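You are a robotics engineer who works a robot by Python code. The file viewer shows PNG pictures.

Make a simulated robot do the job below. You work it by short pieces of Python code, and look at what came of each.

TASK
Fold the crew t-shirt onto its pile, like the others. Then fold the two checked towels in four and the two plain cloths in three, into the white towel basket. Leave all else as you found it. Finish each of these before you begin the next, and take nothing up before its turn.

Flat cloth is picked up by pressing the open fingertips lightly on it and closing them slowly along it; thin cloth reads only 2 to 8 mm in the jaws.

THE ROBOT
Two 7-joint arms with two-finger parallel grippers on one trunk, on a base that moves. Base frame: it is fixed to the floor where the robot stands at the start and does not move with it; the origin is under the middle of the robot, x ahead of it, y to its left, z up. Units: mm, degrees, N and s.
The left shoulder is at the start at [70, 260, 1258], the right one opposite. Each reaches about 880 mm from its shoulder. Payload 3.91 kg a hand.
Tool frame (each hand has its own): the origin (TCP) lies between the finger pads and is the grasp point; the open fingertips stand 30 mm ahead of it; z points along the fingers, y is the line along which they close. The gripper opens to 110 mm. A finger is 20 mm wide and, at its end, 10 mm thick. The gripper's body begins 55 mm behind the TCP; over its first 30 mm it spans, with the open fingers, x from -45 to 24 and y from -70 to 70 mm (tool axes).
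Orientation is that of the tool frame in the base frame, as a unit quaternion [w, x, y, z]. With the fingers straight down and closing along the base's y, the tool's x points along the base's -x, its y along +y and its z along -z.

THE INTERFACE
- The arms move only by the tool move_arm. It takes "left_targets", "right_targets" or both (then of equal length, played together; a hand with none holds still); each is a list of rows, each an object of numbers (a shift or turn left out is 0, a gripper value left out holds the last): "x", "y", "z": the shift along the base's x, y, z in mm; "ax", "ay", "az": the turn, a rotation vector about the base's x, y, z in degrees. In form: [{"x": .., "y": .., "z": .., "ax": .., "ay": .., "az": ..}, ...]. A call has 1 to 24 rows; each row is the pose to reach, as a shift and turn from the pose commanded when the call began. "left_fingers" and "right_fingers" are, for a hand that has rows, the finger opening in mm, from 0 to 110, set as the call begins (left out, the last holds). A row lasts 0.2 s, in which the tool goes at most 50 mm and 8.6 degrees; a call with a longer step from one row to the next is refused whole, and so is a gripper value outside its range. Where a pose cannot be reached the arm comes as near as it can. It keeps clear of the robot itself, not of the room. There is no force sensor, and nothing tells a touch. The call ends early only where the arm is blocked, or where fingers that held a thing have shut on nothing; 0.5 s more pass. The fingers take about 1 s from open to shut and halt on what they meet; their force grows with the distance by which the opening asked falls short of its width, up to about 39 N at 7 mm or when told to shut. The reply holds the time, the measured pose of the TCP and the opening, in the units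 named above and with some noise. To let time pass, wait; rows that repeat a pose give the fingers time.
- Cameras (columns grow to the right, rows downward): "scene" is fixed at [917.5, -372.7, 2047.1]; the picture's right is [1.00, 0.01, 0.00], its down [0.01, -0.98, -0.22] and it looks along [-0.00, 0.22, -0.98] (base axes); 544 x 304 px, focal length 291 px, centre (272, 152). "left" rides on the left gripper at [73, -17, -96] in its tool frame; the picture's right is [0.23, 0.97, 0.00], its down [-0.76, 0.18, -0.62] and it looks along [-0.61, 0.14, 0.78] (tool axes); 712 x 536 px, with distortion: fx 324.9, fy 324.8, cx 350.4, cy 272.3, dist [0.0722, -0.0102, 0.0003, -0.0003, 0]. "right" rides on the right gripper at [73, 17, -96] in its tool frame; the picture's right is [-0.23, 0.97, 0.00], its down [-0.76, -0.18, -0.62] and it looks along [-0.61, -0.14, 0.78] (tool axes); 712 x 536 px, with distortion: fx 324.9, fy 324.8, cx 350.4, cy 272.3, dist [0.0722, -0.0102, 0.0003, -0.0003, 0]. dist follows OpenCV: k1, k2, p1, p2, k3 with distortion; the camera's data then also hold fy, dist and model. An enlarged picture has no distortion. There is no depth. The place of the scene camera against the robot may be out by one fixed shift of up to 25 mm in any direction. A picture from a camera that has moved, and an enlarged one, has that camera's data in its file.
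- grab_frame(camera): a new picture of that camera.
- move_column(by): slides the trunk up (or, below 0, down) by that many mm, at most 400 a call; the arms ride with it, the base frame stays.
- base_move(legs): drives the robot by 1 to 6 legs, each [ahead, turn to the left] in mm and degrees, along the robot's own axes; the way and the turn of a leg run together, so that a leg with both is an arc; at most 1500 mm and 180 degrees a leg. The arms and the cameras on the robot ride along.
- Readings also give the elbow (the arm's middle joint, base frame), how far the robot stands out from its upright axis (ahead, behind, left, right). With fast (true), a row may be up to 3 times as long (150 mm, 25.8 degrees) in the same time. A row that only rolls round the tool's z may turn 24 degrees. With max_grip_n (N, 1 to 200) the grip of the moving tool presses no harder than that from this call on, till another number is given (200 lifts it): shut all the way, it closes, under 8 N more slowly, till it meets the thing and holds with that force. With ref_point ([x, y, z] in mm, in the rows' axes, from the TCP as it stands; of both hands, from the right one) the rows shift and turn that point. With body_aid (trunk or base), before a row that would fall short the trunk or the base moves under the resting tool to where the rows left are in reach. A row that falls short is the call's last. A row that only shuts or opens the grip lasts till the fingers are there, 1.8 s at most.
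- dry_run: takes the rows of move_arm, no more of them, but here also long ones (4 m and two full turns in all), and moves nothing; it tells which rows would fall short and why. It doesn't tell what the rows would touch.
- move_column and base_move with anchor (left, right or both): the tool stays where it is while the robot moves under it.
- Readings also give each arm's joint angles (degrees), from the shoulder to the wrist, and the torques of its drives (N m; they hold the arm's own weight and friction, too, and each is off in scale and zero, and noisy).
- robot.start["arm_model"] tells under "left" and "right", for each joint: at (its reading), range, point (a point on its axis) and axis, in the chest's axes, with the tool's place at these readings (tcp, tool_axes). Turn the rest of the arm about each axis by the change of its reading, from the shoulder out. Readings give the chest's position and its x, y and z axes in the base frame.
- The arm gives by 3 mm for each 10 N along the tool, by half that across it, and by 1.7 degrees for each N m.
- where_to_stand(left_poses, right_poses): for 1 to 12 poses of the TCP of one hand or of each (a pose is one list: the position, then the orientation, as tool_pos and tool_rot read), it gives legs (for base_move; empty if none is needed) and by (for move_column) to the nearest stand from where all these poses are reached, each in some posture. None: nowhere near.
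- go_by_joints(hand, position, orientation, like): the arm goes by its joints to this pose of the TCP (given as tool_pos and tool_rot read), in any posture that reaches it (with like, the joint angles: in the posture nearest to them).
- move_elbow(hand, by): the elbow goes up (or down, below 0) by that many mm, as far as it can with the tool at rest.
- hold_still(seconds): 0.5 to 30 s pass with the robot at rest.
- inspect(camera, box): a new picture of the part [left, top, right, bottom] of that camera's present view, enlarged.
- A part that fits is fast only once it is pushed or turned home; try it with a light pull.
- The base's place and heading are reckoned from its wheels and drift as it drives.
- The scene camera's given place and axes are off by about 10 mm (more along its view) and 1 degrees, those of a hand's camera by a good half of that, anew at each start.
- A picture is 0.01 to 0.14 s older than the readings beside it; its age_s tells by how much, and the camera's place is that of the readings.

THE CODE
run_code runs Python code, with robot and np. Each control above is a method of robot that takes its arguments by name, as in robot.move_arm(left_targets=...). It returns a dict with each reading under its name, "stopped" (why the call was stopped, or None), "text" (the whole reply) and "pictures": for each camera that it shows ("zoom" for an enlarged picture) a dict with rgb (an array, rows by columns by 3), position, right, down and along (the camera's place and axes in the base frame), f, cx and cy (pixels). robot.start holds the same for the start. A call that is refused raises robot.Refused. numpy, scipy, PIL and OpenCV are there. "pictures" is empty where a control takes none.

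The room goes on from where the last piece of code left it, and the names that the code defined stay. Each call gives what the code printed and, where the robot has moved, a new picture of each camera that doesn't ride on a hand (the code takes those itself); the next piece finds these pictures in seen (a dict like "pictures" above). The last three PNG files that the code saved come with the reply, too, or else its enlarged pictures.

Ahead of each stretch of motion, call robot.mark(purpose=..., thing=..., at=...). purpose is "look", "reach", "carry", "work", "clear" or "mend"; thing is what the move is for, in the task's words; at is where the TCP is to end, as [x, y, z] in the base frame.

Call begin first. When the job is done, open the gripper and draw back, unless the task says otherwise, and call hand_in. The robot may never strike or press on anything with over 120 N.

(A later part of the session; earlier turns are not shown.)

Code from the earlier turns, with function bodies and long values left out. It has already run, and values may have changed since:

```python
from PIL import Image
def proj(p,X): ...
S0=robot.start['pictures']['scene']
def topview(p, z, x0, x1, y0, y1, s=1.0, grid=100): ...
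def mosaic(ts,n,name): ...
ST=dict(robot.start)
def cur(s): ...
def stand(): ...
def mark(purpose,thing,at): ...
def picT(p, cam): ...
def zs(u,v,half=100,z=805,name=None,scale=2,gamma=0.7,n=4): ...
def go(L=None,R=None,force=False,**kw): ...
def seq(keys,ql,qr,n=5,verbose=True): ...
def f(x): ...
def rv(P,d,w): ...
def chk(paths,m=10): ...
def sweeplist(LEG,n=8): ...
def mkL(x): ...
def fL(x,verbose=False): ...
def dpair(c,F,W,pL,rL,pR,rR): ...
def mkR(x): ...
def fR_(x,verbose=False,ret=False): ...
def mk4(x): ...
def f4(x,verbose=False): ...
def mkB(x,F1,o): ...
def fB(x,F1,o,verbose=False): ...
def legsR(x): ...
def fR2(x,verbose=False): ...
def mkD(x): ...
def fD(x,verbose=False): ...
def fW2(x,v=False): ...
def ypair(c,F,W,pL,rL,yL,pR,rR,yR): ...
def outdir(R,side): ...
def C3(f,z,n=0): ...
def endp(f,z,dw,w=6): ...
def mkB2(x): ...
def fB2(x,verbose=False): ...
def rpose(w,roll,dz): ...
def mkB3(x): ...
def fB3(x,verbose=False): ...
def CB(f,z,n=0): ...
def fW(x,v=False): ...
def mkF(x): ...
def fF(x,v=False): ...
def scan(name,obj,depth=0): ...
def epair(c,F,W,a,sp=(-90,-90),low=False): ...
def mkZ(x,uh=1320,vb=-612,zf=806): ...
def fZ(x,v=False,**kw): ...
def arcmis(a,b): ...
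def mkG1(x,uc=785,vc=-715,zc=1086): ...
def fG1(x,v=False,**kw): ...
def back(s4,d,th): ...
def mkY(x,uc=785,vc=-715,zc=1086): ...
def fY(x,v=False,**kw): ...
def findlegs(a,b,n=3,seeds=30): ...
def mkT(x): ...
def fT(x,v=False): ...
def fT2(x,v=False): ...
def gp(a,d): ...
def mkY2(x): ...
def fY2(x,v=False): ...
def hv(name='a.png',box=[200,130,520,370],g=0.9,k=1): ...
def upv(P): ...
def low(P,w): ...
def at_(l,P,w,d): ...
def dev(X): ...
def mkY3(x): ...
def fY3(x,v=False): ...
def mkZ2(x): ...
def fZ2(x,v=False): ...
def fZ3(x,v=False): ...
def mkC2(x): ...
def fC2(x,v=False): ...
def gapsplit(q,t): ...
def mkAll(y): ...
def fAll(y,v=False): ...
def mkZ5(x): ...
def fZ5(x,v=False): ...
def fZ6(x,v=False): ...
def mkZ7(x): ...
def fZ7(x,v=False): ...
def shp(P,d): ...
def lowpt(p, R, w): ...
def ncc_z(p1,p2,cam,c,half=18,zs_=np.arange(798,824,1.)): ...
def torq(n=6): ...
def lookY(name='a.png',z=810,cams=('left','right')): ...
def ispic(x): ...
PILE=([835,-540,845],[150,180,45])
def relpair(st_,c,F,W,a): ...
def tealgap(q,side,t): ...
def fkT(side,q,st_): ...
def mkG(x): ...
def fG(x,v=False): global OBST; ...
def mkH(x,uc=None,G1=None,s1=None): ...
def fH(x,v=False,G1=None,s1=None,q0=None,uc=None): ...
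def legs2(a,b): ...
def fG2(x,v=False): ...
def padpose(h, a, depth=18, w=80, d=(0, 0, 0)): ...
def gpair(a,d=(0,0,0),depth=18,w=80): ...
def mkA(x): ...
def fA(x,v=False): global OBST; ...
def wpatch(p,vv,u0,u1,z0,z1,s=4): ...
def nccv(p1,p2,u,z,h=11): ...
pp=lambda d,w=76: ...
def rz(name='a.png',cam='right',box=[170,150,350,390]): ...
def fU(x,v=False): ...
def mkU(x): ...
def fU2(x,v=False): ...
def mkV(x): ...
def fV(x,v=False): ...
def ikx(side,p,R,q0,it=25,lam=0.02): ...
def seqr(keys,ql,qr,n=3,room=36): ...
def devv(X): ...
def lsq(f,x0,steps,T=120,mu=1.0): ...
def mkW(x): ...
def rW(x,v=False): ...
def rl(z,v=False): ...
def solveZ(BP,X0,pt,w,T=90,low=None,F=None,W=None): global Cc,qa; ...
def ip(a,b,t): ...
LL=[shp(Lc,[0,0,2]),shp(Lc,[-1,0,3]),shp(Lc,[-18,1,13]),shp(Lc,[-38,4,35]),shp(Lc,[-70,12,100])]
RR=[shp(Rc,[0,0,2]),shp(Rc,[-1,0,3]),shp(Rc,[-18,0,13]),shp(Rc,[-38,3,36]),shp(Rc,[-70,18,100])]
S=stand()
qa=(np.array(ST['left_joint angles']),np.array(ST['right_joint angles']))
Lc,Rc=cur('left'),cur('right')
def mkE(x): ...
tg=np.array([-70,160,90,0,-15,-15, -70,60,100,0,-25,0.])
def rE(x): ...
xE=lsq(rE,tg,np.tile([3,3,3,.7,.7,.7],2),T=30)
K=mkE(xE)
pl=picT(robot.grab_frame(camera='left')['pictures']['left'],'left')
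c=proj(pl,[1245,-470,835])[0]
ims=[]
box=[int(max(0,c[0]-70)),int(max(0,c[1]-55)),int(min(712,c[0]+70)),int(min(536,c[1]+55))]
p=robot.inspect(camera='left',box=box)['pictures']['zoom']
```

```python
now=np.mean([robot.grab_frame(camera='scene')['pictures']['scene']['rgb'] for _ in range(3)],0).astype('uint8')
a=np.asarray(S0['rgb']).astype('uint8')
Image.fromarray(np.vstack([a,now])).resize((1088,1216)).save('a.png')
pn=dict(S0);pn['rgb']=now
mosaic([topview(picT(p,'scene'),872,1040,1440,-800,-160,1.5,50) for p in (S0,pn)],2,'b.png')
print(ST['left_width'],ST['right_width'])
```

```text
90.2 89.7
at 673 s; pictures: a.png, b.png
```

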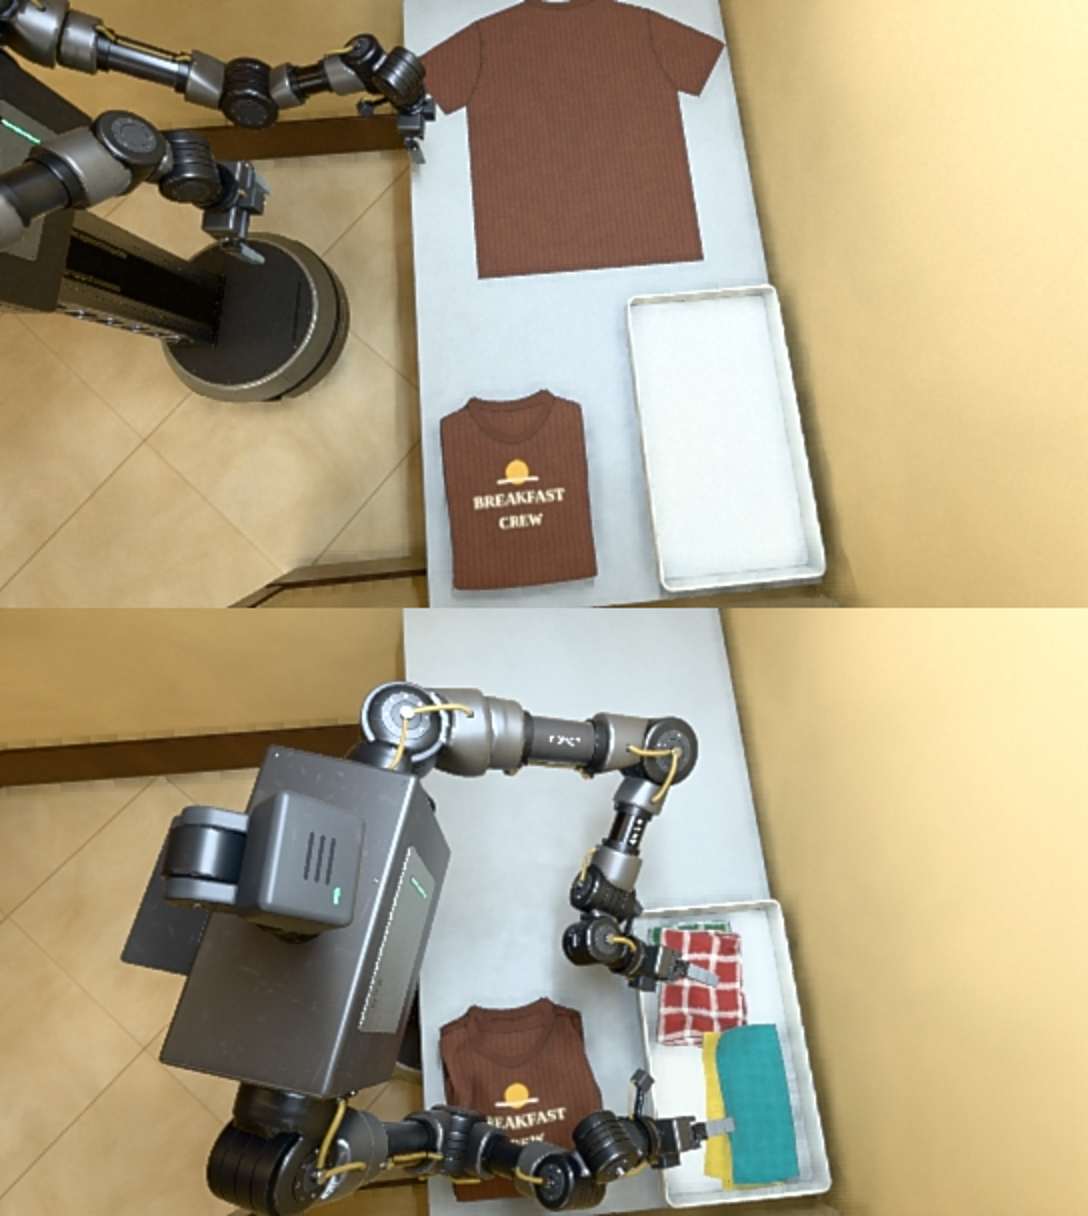

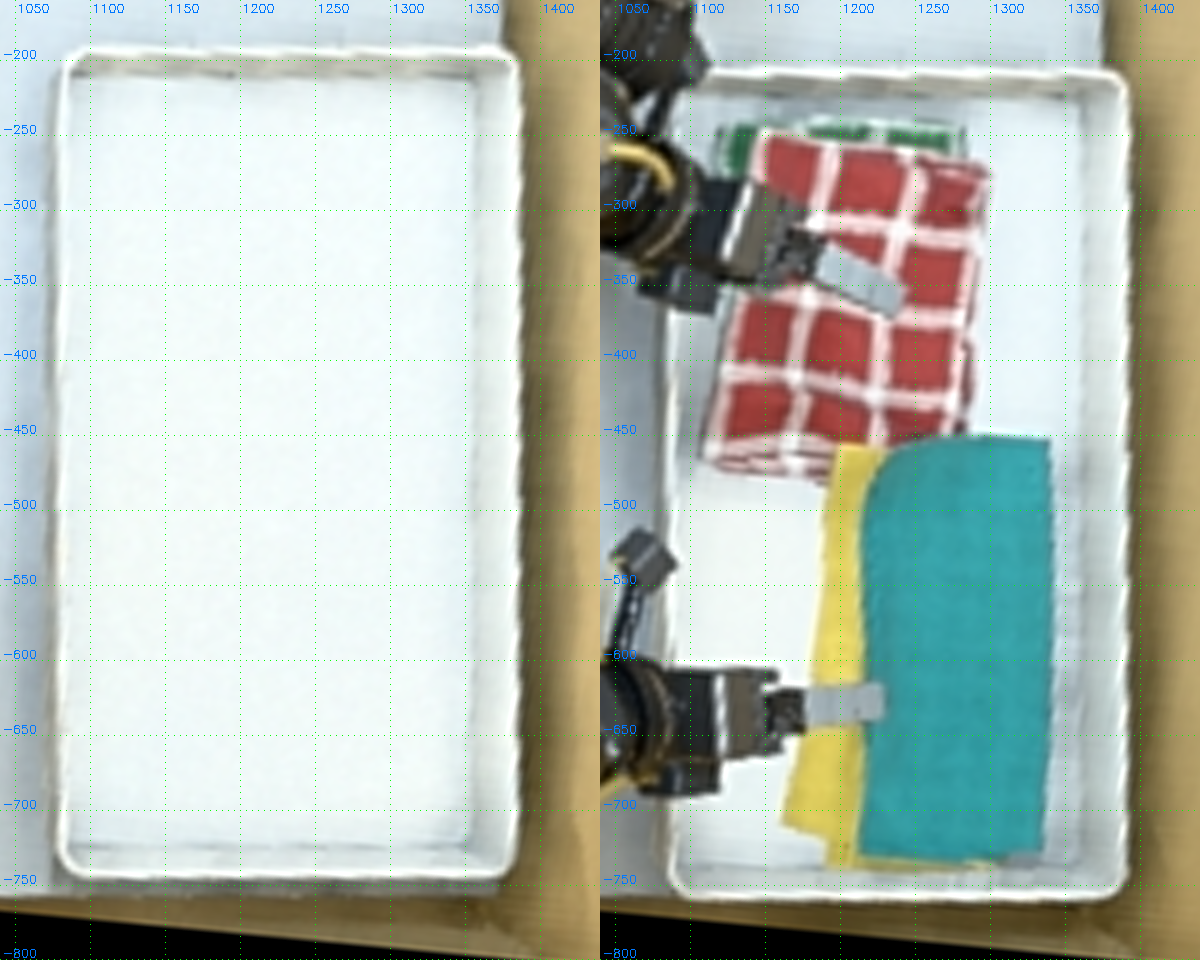

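Request:
hand_in()

```text
Handed in.
```

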